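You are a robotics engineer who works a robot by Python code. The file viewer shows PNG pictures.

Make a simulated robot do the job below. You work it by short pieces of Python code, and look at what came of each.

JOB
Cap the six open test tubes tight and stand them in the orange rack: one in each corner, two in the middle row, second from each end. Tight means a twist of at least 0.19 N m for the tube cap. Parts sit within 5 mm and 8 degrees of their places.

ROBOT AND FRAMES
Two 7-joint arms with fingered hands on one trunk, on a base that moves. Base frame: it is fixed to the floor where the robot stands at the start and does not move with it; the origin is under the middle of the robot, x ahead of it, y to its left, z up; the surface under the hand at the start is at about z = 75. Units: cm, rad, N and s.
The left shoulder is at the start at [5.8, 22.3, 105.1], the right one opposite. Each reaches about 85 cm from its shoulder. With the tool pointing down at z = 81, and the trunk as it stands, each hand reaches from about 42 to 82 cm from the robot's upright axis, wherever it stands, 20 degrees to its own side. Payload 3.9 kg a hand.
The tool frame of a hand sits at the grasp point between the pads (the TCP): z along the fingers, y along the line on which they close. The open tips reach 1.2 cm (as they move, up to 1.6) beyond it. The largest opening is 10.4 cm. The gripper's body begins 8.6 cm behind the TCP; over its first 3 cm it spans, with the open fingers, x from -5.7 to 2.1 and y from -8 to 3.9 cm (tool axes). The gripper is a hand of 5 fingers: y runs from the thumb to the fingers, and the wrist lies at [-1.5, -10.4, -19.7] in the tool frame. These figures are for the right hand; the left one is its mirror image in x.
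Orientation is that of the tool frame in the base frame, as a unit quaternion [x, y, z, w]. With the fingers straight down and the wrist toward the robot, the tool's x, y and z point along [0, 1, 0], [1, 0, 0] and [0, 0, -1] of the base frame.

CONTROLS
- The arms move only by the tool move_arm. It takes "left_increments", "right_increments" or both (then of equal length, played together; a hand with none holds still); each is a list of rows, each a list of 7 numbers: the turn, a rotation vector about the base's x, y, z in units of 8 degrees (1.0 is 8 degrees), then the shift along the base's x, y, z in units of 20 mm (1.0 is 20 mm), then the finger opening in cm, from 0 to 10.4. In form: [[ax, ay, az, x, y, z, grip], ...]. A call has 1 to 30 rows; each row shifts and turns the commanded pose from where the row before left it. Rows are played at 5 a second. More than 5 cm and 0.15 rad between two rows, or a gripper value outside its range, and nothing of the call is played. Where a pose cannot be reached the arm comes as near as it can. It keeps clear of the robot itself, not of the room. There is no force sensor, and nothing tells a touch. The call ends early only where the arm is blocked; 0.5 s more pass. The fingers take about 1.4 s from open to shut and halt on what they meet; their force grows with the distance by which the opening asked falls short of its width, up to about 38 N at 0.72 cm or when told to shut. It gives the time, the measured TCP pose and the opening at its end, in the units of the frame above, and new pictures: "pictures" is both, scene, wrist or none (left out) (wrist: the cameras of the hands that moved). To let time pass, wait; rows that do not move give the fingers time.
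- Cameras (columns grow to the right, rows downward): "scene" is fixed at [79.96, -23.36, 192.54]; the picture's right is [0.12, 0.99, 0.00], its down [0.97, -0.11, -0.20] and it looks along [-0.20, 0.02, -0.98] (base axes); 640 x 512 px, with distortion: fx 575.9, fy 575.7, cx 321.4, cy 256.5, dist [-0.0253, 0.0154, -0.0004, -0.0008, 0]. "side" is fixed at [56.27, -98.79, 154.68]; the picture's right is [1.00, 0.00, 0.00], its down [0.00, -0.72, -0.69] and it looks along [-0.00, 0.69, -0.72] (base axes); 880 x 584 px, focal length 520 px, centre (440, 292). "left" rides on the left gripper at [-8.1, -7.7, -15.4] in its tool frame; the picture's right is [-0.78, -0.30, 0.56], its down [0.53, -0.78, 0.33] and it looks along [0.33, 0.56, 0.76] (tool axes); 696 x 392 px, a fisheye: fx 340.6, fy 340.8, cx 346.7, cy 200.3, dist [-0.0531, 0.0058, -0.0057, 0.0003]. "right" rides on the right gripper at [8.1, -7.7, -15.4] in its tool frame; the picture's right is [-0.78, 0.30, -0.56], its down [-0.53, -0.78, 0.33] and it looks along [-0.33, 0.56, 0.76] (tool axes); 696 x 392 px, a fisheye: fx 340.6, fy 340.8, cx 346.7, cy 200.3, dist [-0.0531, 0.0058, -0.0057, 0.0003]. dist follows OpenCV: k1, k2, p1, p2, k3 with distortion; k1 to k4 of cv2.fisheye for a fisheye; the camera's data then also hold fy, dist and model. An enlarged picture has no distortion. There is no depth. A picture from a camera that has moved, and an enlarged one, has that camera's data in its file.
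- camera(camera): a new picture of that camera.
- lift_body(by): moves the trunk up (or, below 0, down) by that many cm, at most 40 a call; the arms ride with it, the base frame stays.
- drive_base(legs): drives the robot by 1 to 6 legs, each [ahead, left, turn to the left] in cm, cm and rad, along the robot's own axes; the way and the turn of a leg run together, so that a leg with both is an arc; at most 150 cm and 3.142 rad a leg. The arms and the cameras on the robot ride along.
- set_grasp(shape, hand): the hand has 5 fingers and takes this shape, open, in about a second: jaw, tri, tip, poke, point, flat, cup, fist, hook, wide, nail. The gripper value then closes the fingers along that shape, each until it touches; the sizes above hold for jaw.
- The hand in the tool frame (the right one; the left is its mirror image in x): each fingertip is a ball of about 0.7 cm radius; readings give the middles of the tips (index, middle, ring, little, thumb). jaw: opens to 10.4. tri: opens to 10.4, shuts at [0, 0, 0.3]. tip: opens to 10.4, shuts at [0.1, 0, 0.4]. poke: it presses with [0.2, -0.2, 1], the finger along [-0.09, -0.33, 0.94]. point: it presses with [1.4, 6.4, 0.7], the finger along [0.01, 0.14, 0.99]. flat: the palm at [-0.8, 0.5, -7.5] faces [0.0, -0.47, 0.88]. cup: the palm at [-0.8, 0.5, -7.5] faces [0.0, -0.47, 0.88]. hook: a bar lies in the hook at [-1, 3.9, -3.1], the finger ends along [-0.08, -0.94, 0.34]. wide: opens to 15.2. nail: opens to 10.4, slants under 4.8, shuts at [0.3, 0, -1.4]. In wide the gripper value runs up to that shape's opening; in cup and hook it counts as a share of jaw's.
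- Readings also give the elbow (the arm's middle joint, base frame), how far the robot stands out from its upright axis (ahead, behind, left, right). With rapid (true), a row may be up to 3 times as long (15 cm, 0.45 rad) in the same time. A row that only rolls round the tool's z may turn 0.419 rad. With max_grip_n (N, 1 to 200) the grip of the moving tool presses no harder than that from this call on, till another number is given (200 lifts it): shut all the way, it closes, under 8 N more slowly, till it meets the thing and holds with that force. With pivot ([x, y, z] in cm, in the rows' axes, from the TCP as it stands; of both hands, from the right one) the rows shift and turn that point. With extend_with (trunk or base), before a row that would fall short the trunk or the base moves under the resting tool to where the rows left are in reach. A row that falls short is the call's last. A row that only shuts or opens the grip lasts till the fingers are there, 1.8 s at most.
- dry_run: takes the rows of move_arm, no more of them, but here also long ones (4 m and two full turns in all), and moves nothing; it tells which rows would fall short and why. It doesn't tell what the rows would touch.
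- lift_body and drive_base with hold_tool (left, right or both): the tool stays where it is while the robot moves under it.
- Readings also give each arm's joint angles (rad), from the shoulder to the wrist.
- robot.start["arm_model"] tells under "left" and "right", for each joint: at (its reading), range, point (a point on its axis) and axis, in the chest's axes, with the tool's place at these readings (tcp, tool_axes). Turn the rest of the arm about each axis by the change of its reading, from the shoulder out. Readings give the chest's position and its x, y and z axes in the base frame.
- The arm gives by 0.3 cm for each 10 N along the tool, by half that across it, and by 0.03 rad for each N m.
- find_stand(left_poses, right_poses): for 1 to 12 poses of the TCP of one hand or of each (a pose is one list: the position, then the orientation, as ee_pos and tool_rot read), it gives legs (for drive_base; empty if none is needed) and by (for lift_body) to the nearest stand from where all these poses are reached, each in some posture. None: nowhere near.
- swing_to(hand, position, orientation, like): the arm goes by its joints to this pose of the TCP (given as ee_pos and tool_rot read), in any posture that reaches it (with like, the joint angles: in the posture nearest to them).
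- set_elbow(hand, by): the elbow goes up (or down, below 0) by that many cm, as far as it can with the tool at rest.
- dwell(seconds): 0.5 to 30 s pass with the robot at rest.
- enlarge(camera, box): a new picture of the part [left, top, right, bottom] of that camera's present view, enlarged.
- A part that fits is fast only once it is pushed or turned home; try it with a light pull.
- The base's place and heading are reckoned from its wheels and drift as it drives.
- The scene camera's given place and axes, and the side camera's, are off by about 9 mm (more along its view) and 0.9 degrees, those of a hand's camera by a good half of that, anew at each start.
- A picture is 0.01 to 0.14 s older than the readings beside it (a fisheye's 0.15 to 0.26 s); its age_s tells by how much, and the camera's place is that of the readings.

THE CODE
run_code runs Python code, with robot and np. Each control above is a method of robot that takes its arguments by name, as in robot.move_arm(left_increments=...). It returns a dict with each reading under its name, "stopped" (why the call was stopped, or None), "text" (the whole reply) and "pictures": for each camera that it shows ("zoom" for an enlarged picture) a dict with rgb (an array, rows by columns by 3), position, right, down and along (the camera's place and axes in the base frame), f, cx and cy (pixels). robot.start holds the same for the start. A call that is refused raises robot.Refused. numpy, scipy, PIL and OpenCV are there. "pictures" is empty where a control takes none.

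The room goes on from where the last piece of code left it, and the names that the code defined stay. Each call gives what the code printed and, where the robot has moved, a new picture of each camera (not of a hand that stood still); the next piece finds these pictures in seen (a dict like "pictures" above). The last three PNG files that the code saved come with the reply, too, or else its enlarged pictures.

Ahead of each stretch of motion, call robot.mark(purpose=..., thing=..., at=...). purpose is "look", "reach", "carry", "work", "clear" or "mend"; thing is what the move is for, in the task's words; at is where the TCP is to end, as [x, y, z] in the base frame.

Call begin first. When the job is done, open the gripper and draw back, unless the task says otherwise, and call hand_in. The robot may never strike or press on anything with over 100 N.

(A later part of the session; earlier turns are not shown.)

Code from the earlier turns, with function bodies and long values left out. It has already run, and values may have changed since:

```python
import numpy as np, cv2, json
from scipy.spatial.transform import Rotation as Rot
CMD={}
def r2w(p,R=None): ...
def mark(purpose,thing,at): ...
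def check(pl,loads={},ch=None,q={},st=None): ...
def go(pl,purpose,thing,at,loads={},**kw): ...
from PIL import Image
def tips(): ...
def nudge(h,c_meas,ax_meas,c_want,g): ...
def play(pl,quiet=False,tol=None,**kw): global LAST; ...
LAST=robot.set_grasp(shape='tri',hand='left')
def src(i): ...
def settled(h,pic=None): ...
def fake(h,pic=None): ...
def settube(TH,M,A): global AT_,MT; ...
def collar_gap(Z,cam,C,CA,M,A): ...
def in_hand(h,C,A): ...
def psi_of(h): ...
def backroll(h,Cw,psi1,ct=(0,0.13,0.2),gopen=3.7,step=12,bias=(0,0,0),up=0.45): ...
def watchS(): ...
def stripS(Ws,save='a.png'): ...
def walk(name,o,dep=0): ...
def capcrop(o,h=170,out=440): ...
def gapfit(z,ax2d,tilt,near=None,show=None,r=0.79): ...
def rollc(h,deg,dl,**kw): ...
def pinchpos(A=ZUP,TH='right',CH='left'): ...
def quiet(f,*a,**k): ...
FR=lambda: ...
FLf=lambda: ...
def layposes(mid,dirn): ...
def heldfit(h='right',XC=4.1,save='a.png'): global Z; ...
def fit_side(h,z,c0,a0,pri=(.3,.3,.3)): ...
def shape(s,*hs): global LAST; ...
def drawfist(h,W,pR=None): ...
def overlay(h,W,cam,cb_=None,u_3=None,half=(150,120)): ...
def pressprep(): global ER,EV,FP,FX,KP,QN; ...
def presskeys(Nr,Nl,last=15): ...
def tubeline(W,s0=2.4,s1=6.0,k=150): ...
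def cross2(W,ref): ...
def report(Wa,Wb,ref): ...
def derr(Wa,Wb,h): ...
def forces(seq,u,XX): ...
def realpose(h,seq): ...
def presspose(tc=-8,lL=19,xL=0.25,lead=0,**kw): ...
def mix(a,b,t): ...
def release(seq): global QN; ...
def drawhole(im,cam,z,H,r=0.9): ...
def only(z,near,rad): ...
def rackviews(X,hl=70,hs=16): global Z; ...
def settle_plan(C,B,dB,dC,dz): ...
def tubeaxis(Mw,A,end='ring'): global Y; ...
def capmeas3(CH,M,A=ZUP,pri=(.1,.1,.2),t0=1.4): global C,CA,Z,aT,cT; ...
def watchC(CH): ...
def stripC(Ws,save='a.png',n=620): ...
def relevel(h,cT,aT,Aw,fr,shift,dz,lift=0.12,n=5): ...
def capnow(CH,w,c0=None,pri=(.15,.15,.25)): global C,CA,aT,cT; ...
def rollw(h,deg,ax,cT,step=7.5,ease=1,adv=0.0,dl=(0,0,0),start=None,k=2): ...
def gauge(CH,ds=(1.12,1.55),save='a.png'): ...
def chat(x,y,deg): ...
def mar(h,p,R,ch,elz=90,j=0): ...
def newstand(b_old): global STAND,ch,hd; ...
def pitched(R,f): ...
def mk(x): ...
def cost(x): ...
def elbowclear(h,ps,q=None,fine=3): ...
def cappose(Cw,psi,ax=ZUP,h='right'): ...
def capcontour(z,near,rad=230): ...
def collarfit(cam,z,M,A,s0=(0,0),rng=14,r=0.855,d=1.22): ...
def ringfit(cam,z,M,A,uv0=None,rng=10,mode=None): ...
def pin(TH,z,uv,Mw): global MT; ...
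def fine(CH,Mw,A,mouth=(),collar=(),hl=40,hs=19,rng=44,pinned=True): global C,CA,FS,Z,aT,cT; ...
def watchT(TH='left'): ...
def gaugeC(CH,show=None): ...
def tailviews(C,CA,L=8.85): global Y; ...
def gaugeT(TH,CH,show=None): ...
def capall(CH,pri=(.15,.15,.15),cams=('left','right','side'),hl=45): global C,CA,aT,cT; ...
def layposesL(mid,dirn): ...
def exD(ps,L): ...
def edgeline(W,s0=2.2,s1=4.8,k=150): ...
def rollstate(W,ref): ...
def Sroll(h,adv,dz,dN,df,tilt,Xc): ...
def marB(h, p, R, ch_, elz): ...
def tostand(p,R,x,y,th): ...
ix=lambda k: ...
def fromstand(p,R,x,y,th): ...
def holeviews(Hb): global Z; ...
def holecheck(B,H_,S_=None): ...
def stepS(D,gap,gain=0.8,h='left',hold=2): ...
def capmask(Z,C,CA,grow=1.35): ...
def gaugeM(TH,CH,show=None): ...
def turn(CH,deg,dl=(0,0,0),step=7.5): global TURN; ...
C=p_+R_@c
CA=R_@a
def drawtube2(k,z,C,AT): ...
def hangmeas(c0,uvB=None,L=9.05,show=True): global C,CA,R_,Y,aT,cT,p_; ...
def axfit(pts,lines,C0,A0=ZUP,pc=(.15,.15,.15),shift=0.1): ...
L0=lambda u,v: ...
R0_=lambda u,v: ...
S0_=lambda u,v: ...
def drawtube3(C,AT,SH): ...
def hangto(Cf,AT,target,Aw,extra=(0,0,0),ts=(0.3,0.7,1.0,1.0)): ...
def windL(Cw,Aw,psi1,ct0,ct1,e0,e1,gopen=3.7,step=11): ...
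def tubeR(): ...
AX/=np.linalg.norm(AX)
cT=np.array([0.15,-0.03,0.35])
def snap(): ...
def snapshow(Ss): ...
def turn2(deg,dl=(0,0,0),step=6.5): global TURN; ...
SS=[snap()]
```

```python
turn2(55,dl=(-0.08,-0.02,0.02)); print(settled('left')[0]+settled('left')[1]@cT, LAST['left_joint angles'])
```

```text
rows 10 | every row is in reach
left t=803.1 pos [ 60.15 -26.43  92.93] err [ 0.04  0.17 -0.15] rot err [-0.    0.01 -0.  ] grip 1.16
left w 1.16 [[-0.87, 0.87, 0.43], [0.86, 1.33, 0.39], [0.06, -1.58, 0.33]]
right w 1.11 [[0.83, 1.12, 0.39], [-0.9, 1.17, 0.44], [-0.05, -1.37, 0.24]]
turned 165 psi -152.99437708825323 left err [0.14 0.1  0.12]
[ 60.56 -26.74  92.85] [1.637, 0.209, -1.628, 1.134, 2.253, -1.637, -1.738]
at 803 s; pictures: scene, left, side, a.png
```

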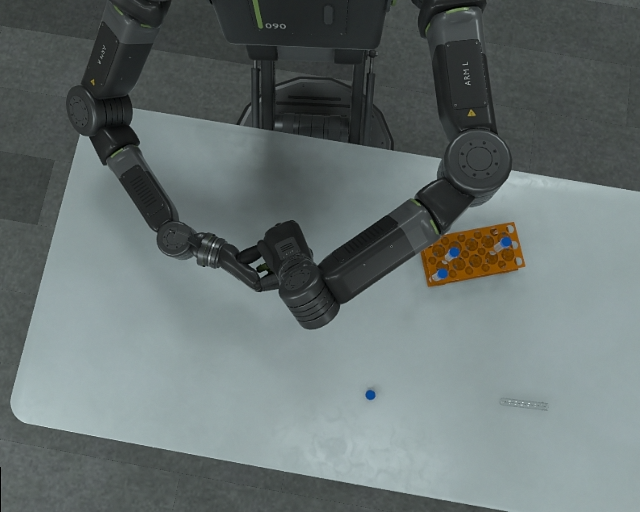

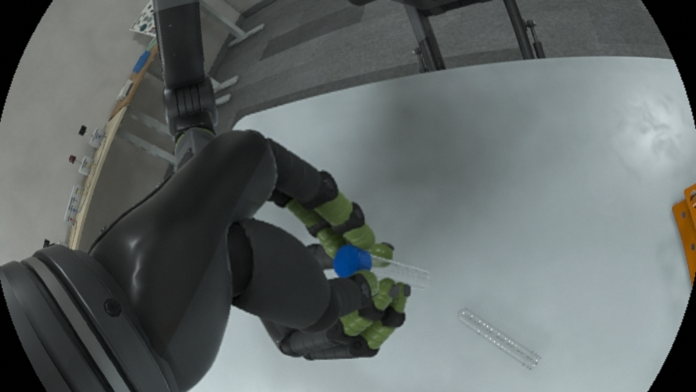

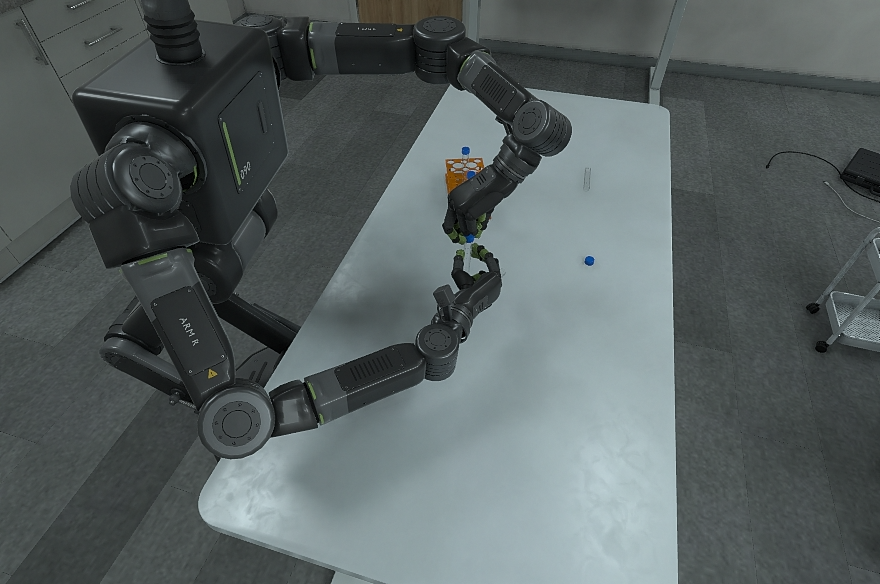

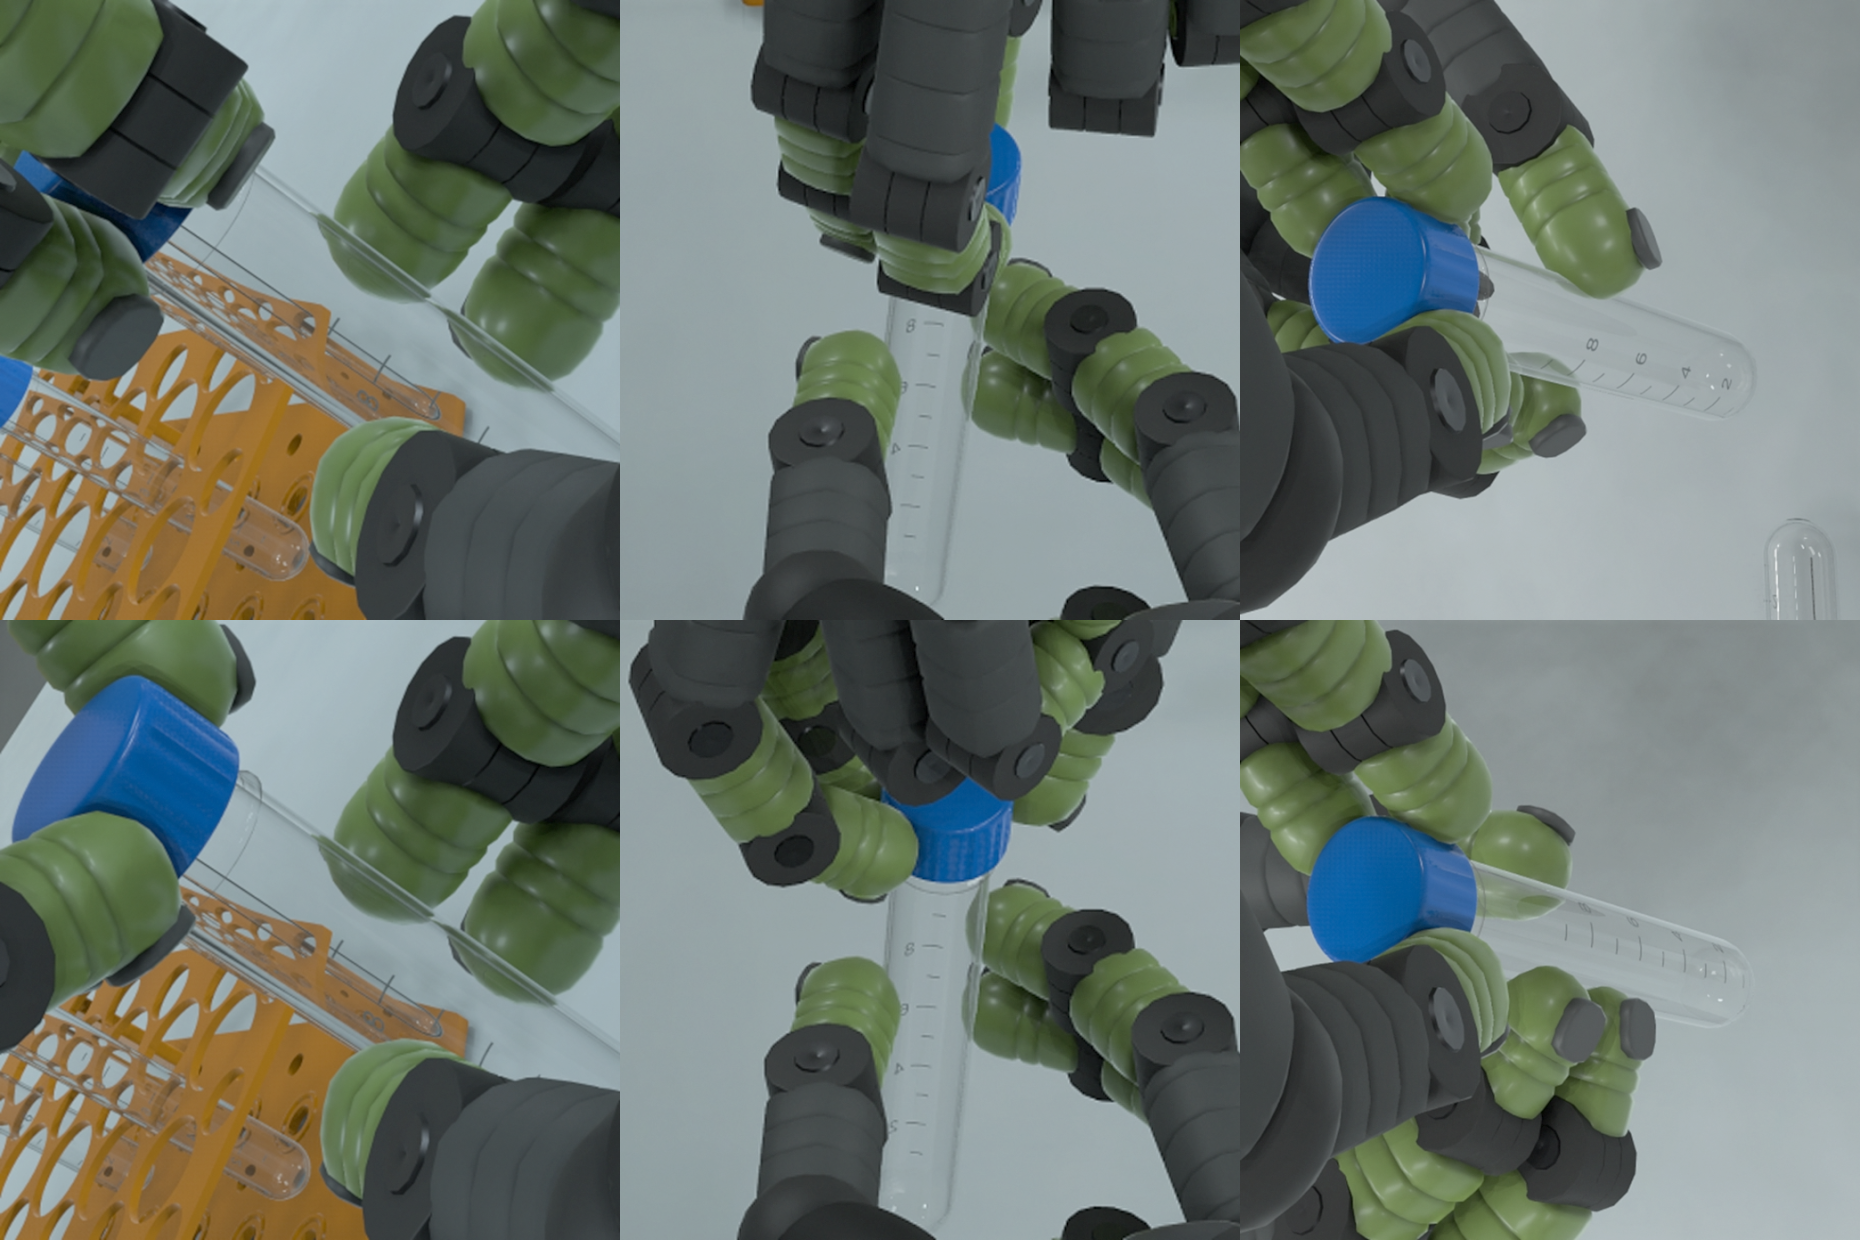

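```python
sh=[]
try: gaugeT('right','left',sh)
except Exception as e: print(e)
capall('left',pri=(.12,.12,.12)); tailviews(C,CA); x_,a_=in_hand('right',C,CA); print(C,CA,cT); in_hand('left',C,CA)
```

```text
cannot unpack non-iterable NoneType object
cap centre [ 0.15 -0.06  0.3 ] +- [0.03 0.02 0.05] tilt deg (x,y) [3.9 4.1] +- [0.3 0.3] shifts [-0.   -0.    0.42  0.06 -0.14  0.19] cost 888.0
[ 60.58 -26.73  92.9 ] [-1.45 -4.71]
left [-0.2 -0.5] right [29.9  3.7] side [-7.7 11. ] tube in right [0.   0.11 0.7 ] axis [ 1.   -0.04 -0.07] cap at x=3.99
[ 60.58 -26.73  92.9 ] [-0.03 -0.08  1.  ] [ 0.15 -0.06  0.3 ]
tube in left [ 0.   -0.21  2.47] axis [ 0.07  0.07 -1.  ] cap at x=0.15
at 803 s; pictures: b.png, a.png
```

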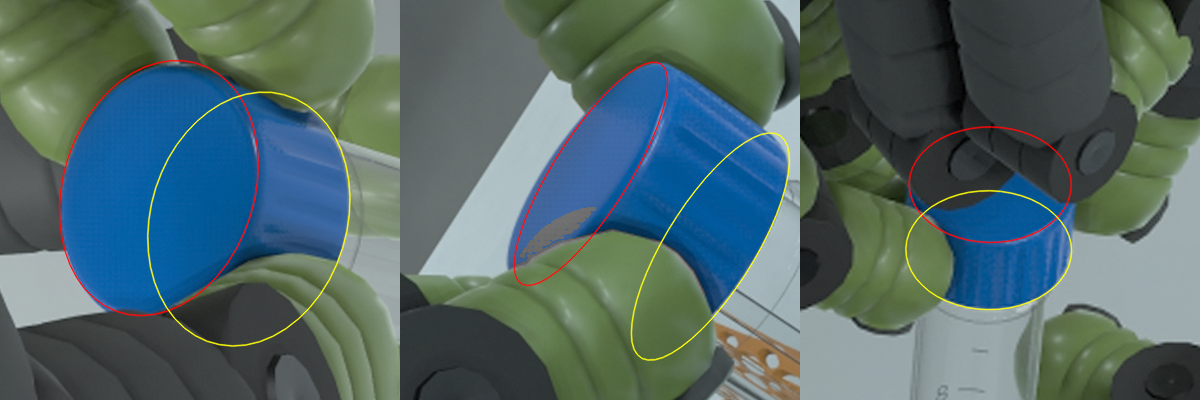

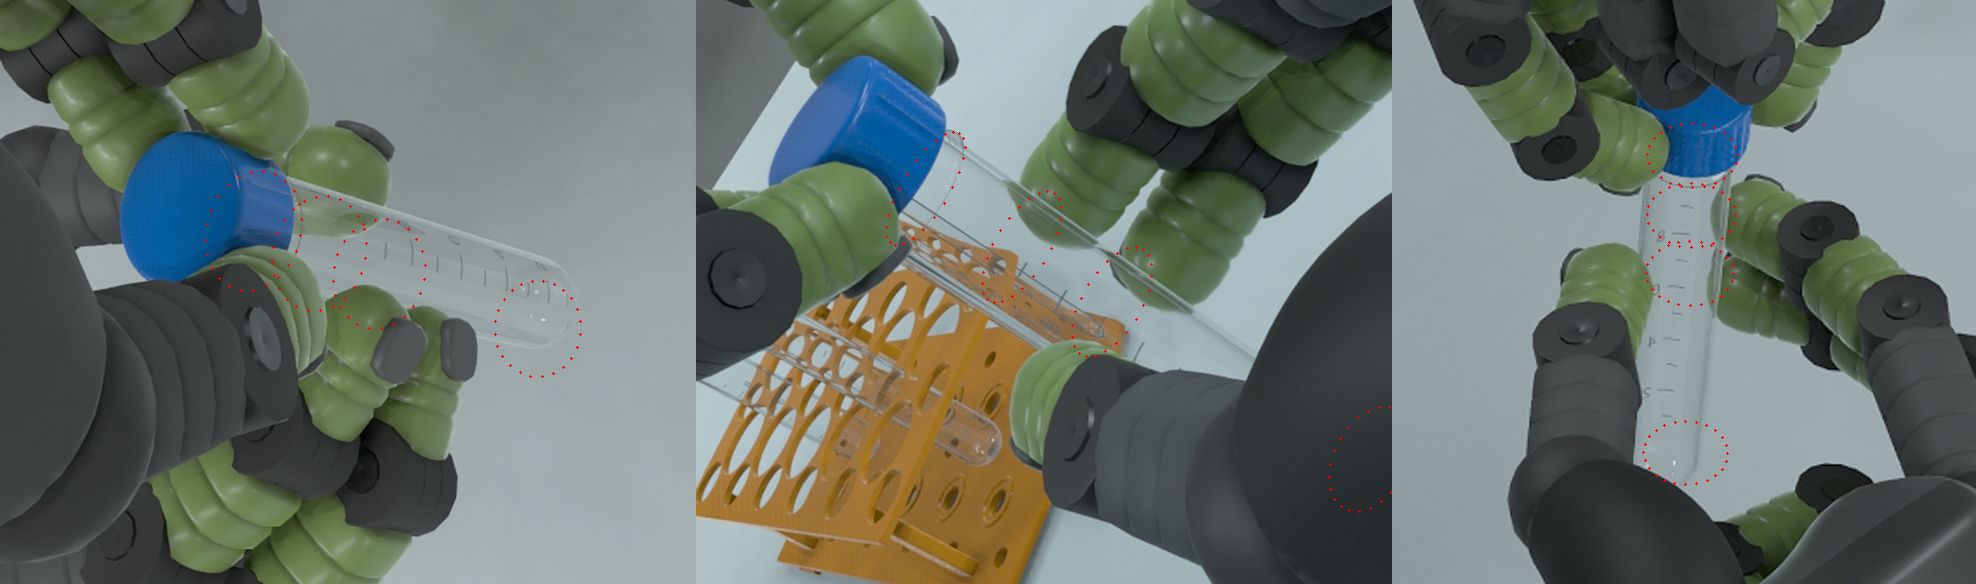

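```python
L_=windL(C,AX,-14,np.array([0.1,0.05,0.55]),np.array([0.1,0.02,0.35]),np.array([0.14,0.1,0.12]),np.array([0.03,0.08,0.2]),step=9)
Bs=check({'left':L_}); go({'left':L_},'reach','tube cap',L_[-1][0]); tips()
cT=np.array([0.1,0.02,0.35]); aT=np.array([0,0,-1.]); capall('left',pri=(.25,.25,.25)); tailviews(C,CA); x_,a_=in_hand('right',C,CA); sh=[]
try: gaugeT('right','left',sh)
except Exception as e: print(e)
SS.append(snap()); im=Image.open('a.png').copy(); im.save('c.png'); snapshow(SS[-2:])
```

```text
left: arm-table 32.4 hand-table 16.9 rack 22.7(row 0) joint margin 0.37(j6) maxdq 0.34 ikerr 0.000 end q [ 2.02  0.34 -2.04  2.01  1.07 -1.06  1.62] elbow [ 53.   6. 125.]
left-right clearance [1.3 1.4 1.4 1.5 1.6 1.7 1.8 1.9 2.  2.1 2.1 2.1 1.8 1.5 1.3 1.1 1.1 1.  1.  1.  1.1]
rows 20 | every row is in reach
left t=808.8 pos [ 60.31 -26.76  93.16] err [0.05 0.04 0.11] rot err [ 0.   -0.01  0.  ] grip 3.18
left w 3.18 [[-0.8, 2.1, 0.37], [0.85, 2.28, 0.4], [-0.01, -2.33, 0.3]]
right w 1.06 [[0.83, 1.12, 0.39], [-0.9, 1.17, 0.44], [-0.01, -1.35, 0.31]]
cap centre [-0.04 -0.04  0.55] +- [0.01 0.01 0.01] tilt deg (x,y) [-3.6  1.9] +- [0.1 0.1] shifts [ 0.   -0.   -0.01  0.13 -0.28 -0.21] cost 59.6
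[ 60.62 -26.98  92.69] [ 0.33 -4.48]
left [ 0.5 -0.1] right [-0.6  9.1] side [-16.2 -11.9] tube in right [ 0.   -0.04  0.41] axis [ 1.   -0.01 -0.08] cap at x=3.79
collar line 0.936 below cap centre; tilt 19 cost 23 score 274
at 809 s; pictures: scene, left, side, b.png, c.png, a.png
```

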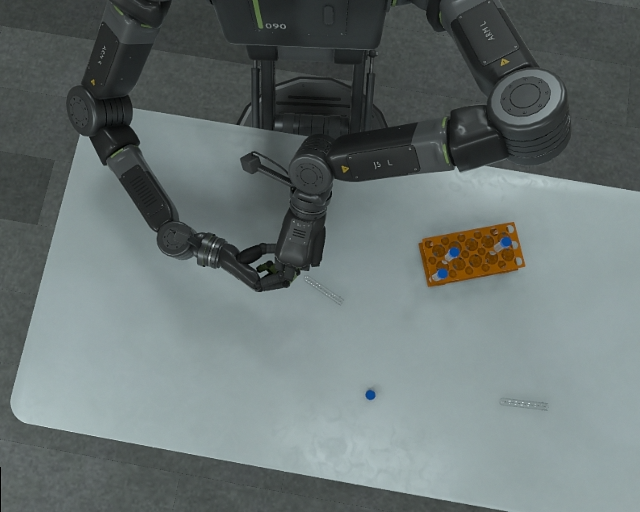

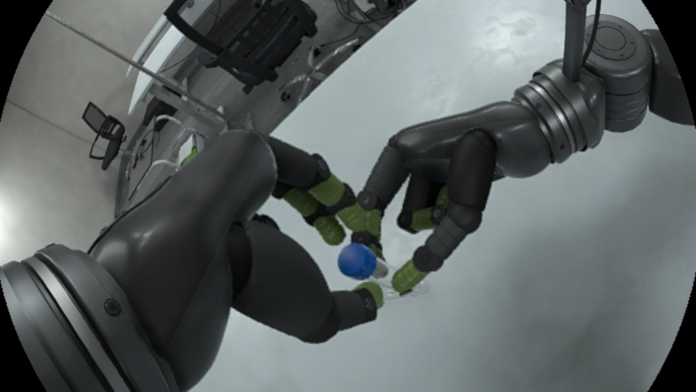

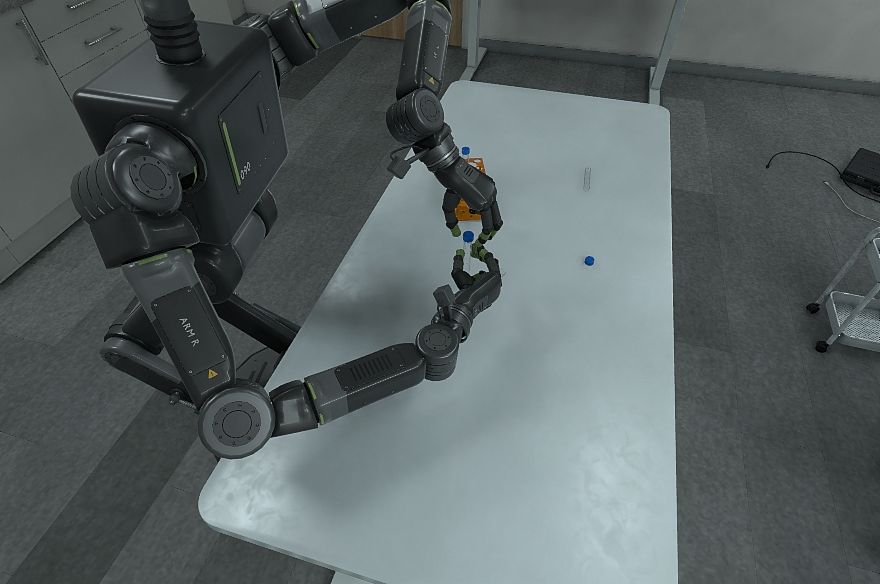

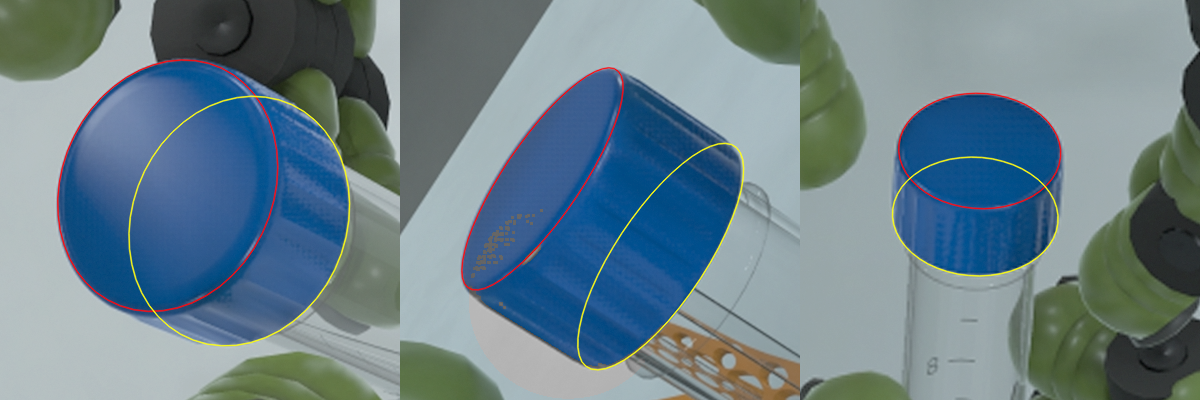

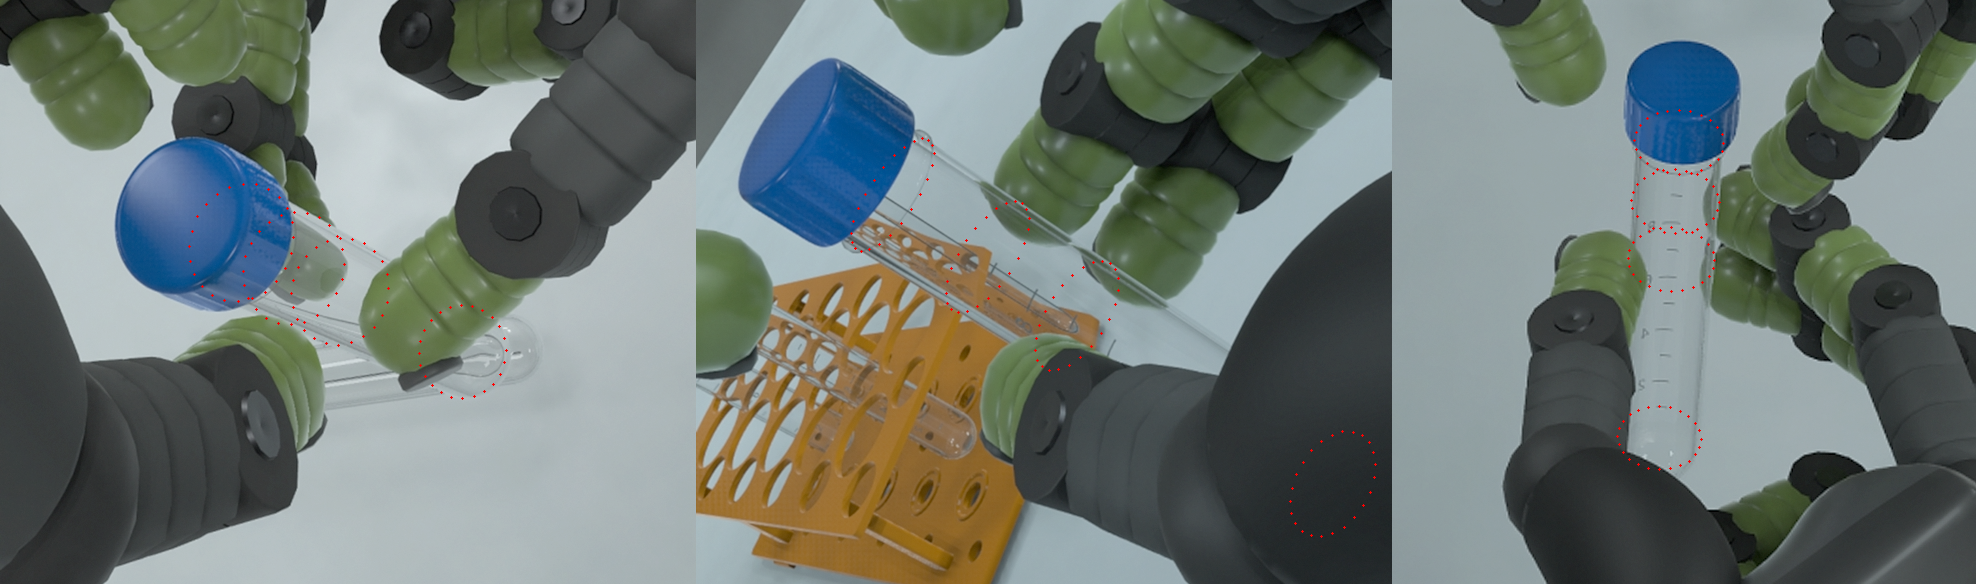

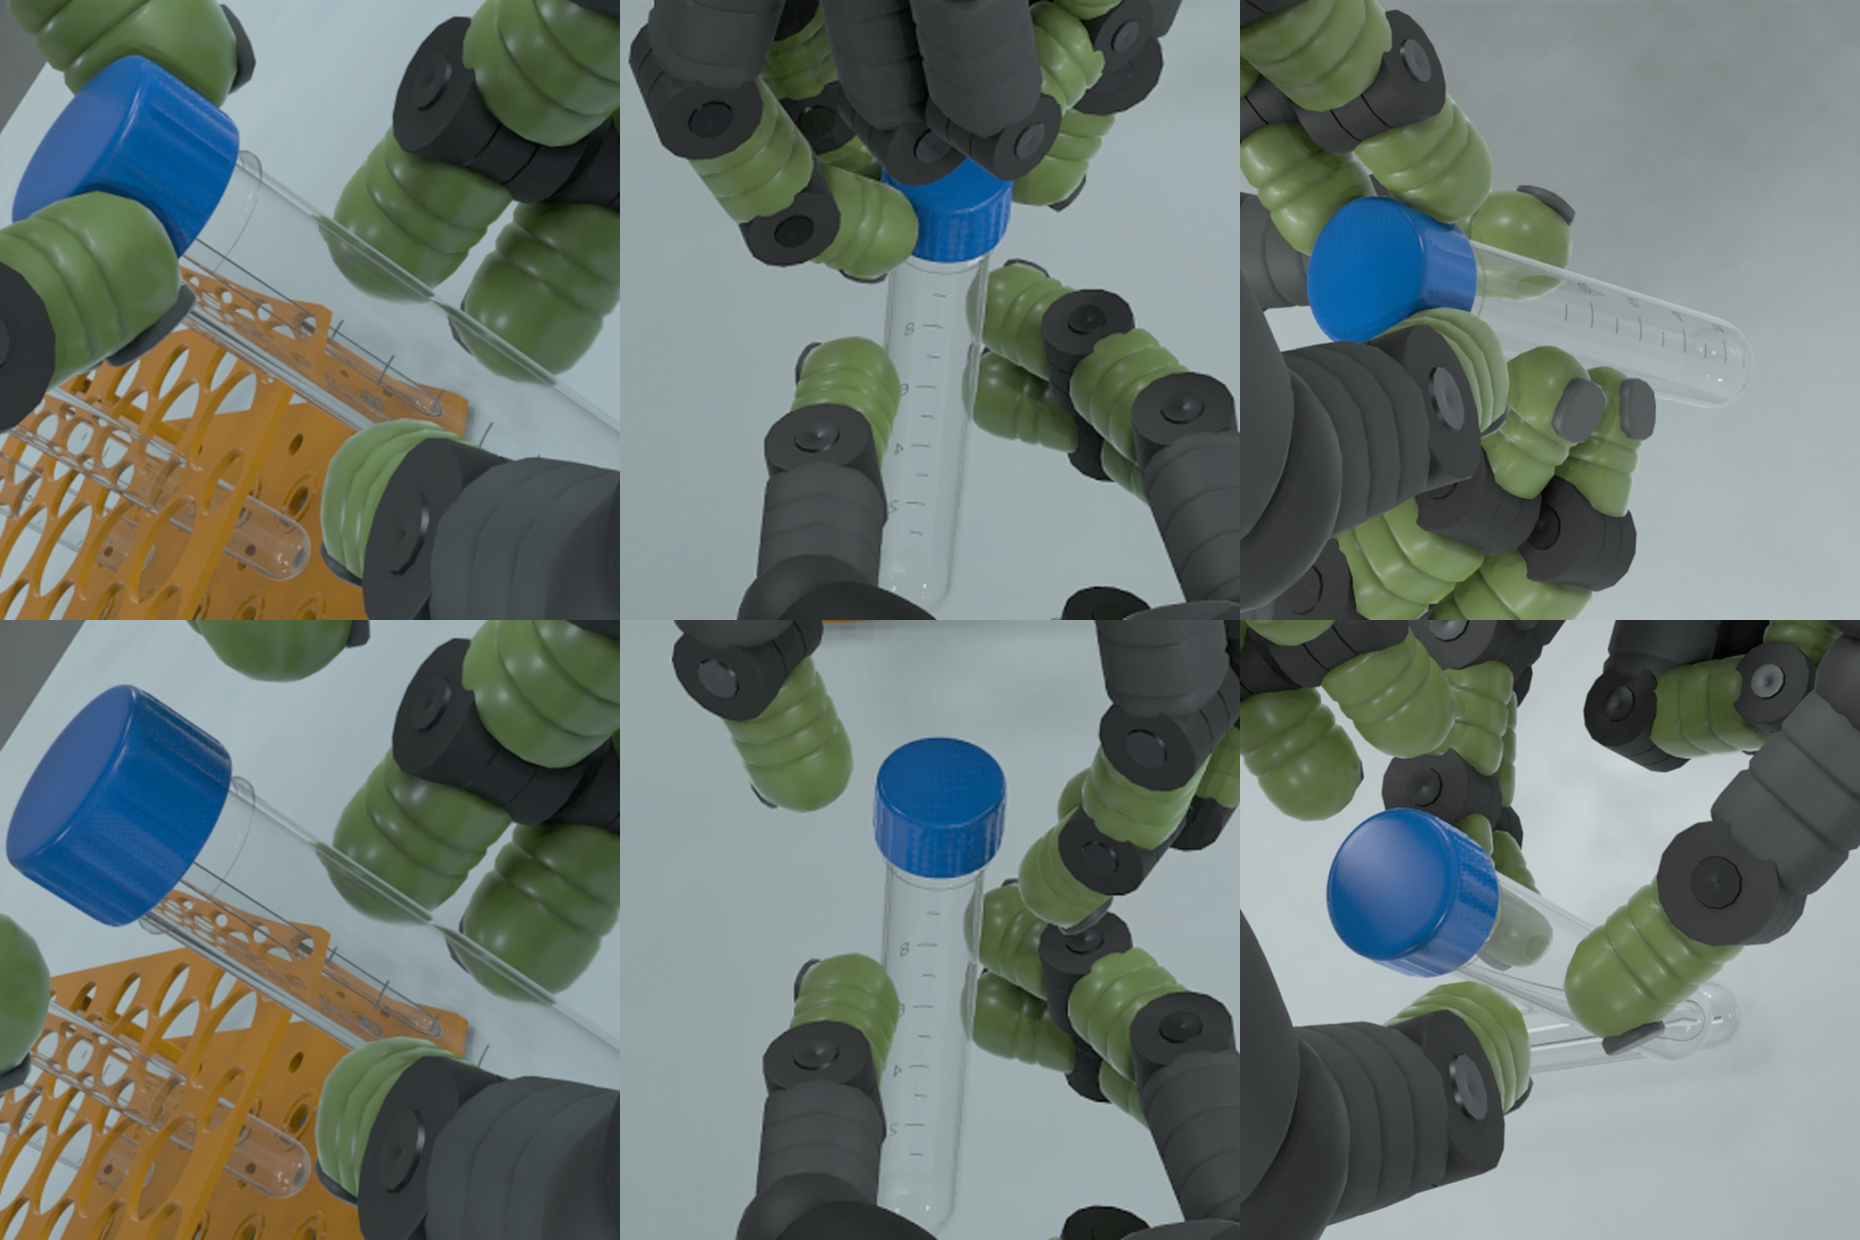

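```python
AX=np.array([np.radians(0.0),np.radians(-3.0),1]); AX/=np.linalg.norm(AX); p_,R_=settled('left')
CT=np.array([0.12,-0.02,0.35]); wp=nudge('left',cT,R_.T@-AX,CT,2.4); p,R=CMD['left']; print(wp[0]-p,np.degrees(Rot.from_matrix(wp[1]@R.T).as_rotvec()))
mark('reach','tube cap',wp[0]); play({'left':[(p,R,3.1),((p+wp[0])/2,mix((p,R,0),wp,0.5)[1],2.9),(wp[0],wp[1],2.6),(wp[0],wp[1],2.4),(wp[0],wp[1],0.0)]},max_grip_n=8); tips()
cT=CT.copy(); capall('left',pri=(.15,.15,.15)); SS.append(snap()); snapshow(SS[-2:]); print('left err',(settled('left')[0]-r2w(CMD['left'][0])).round(2))
```

```text
[-0.08 -0.16 -0.21] [ 2.57 -0.   -0.02]
left t=810.8 pos [ 60.3  -26.92  92.92] err [0.12 0.03 0.08] rot err [-0. -0.  0.] grip 1.26
left w 1.26 [[-0.87, 1.13, 0.36], [0.79, 1.34, 0.47], [0.0, -1.51, 0.36]]
right w 1.06 [[0.83, 1.12, 0.39], [-0.9, 1.17, 0.44], [-0.01, -1.35, 0.31]]
cap centre [ 0.08 -0.01  0.27] +- [0.01 0.01 0.02] tilt deg (x,y) [-0.8  0.8] +- [0.2 0.3] shifts [-0.   -0.    0.2  -0.08 -0.04 -0.09] cost 13.4
[ 60.41 -26.81  92.72] [ 0.7  -3.95]
left err [-0.03  0.15  0.14]
at 811 s; pictures: scene, left, side, b.png, a.png
```

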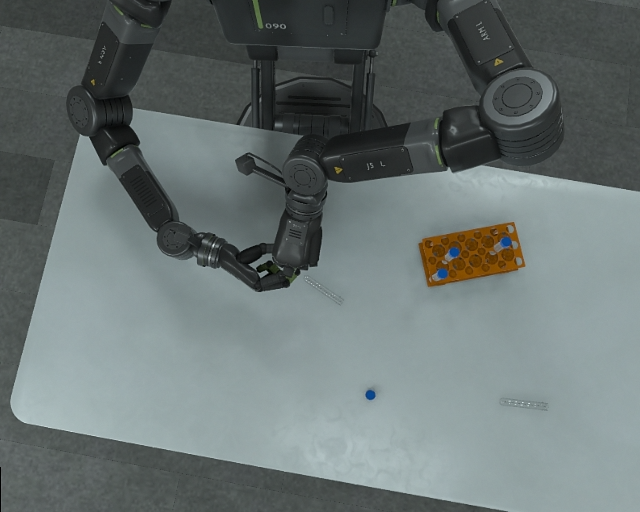

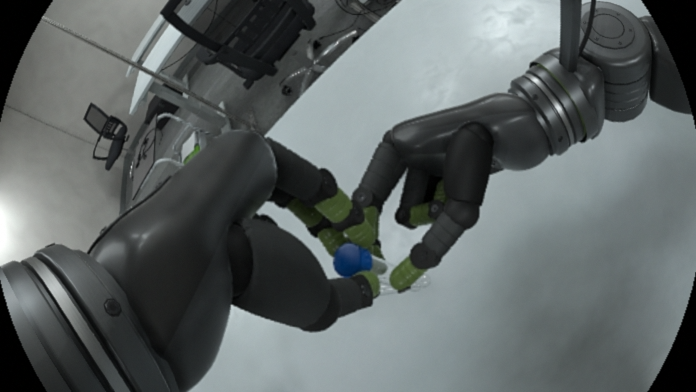

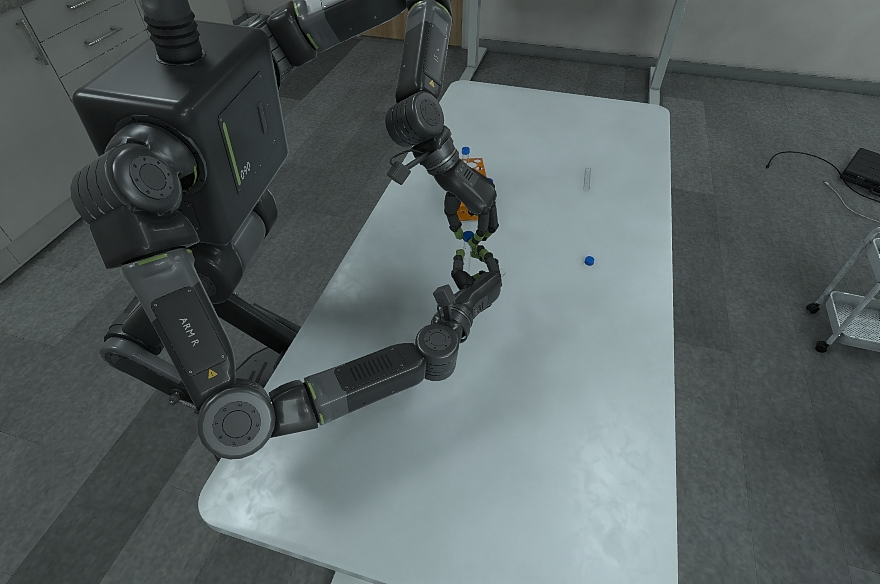

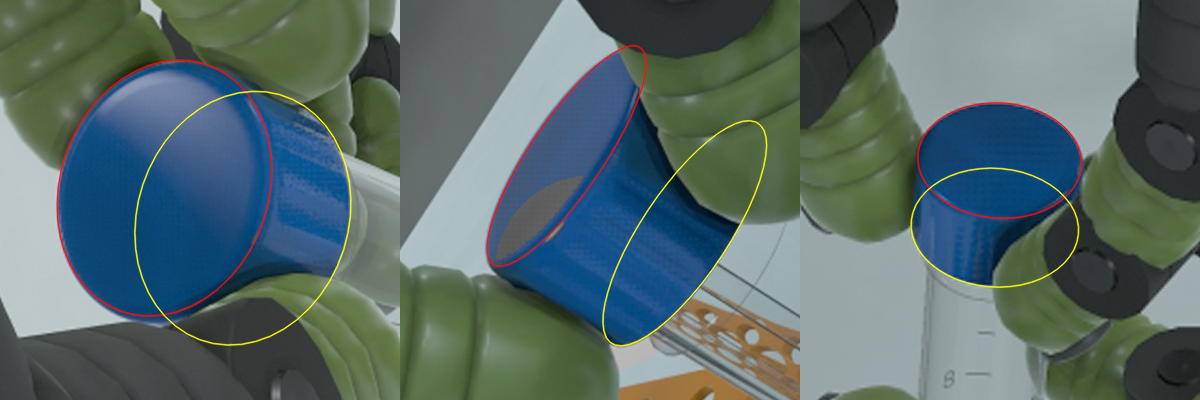

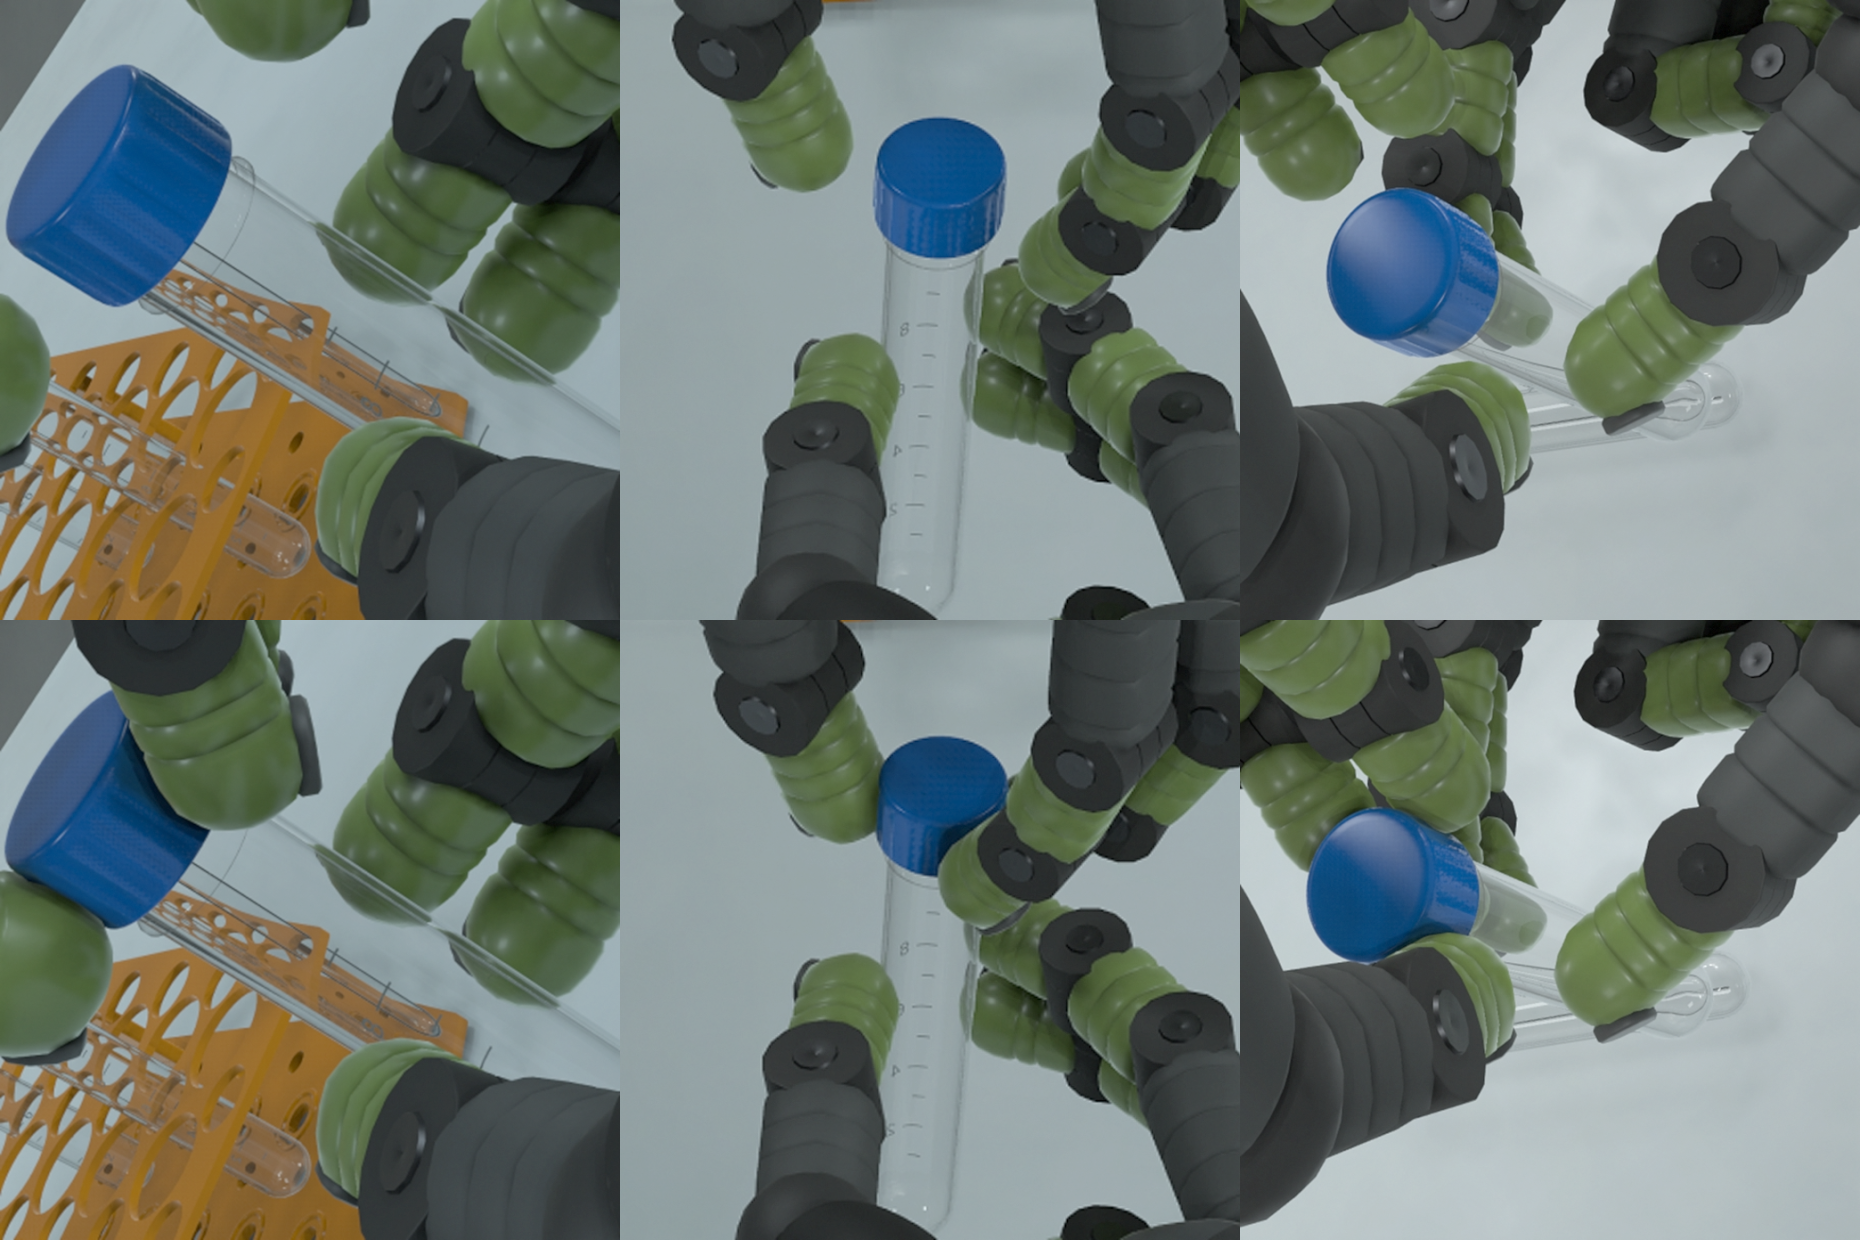

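```python
cT=np.array([0.12,-0.02,0.3]); AX=np.array([np.radians(0.6),np.radians(-3.0),1]); AX/=np.linalg.norm(AX); TURN=0
turn2(55,dl=(-0.06,-0.08,0.0)); print(settled('left')[0]+settled('left')[1]@cT)
```

```text
rows 10 | every row is in reach
left t=813.3 pos [ 60.02 -26.97  93.03] err [-0.01 -0.02  0.23] rot err [-0. -0. -0.] grip 1.08
left w 1.08 [[-0.87, 1.13, 0.36], [1.01, 1.33, 0.35], [0.0, -1.51, 0.36]]
right w 0.84 [[0.83, 1.12, 0.39], [-0.9, 1.17, 0.44], [-0.12, -1.46, 0.48]]
turned 55 psi -69.0035599487847 left err [-0.01  0.09  0.2 ]
[ 60.37 -26.91  92.71]
at 813 s; pictures: scene, left, side, a.png
```

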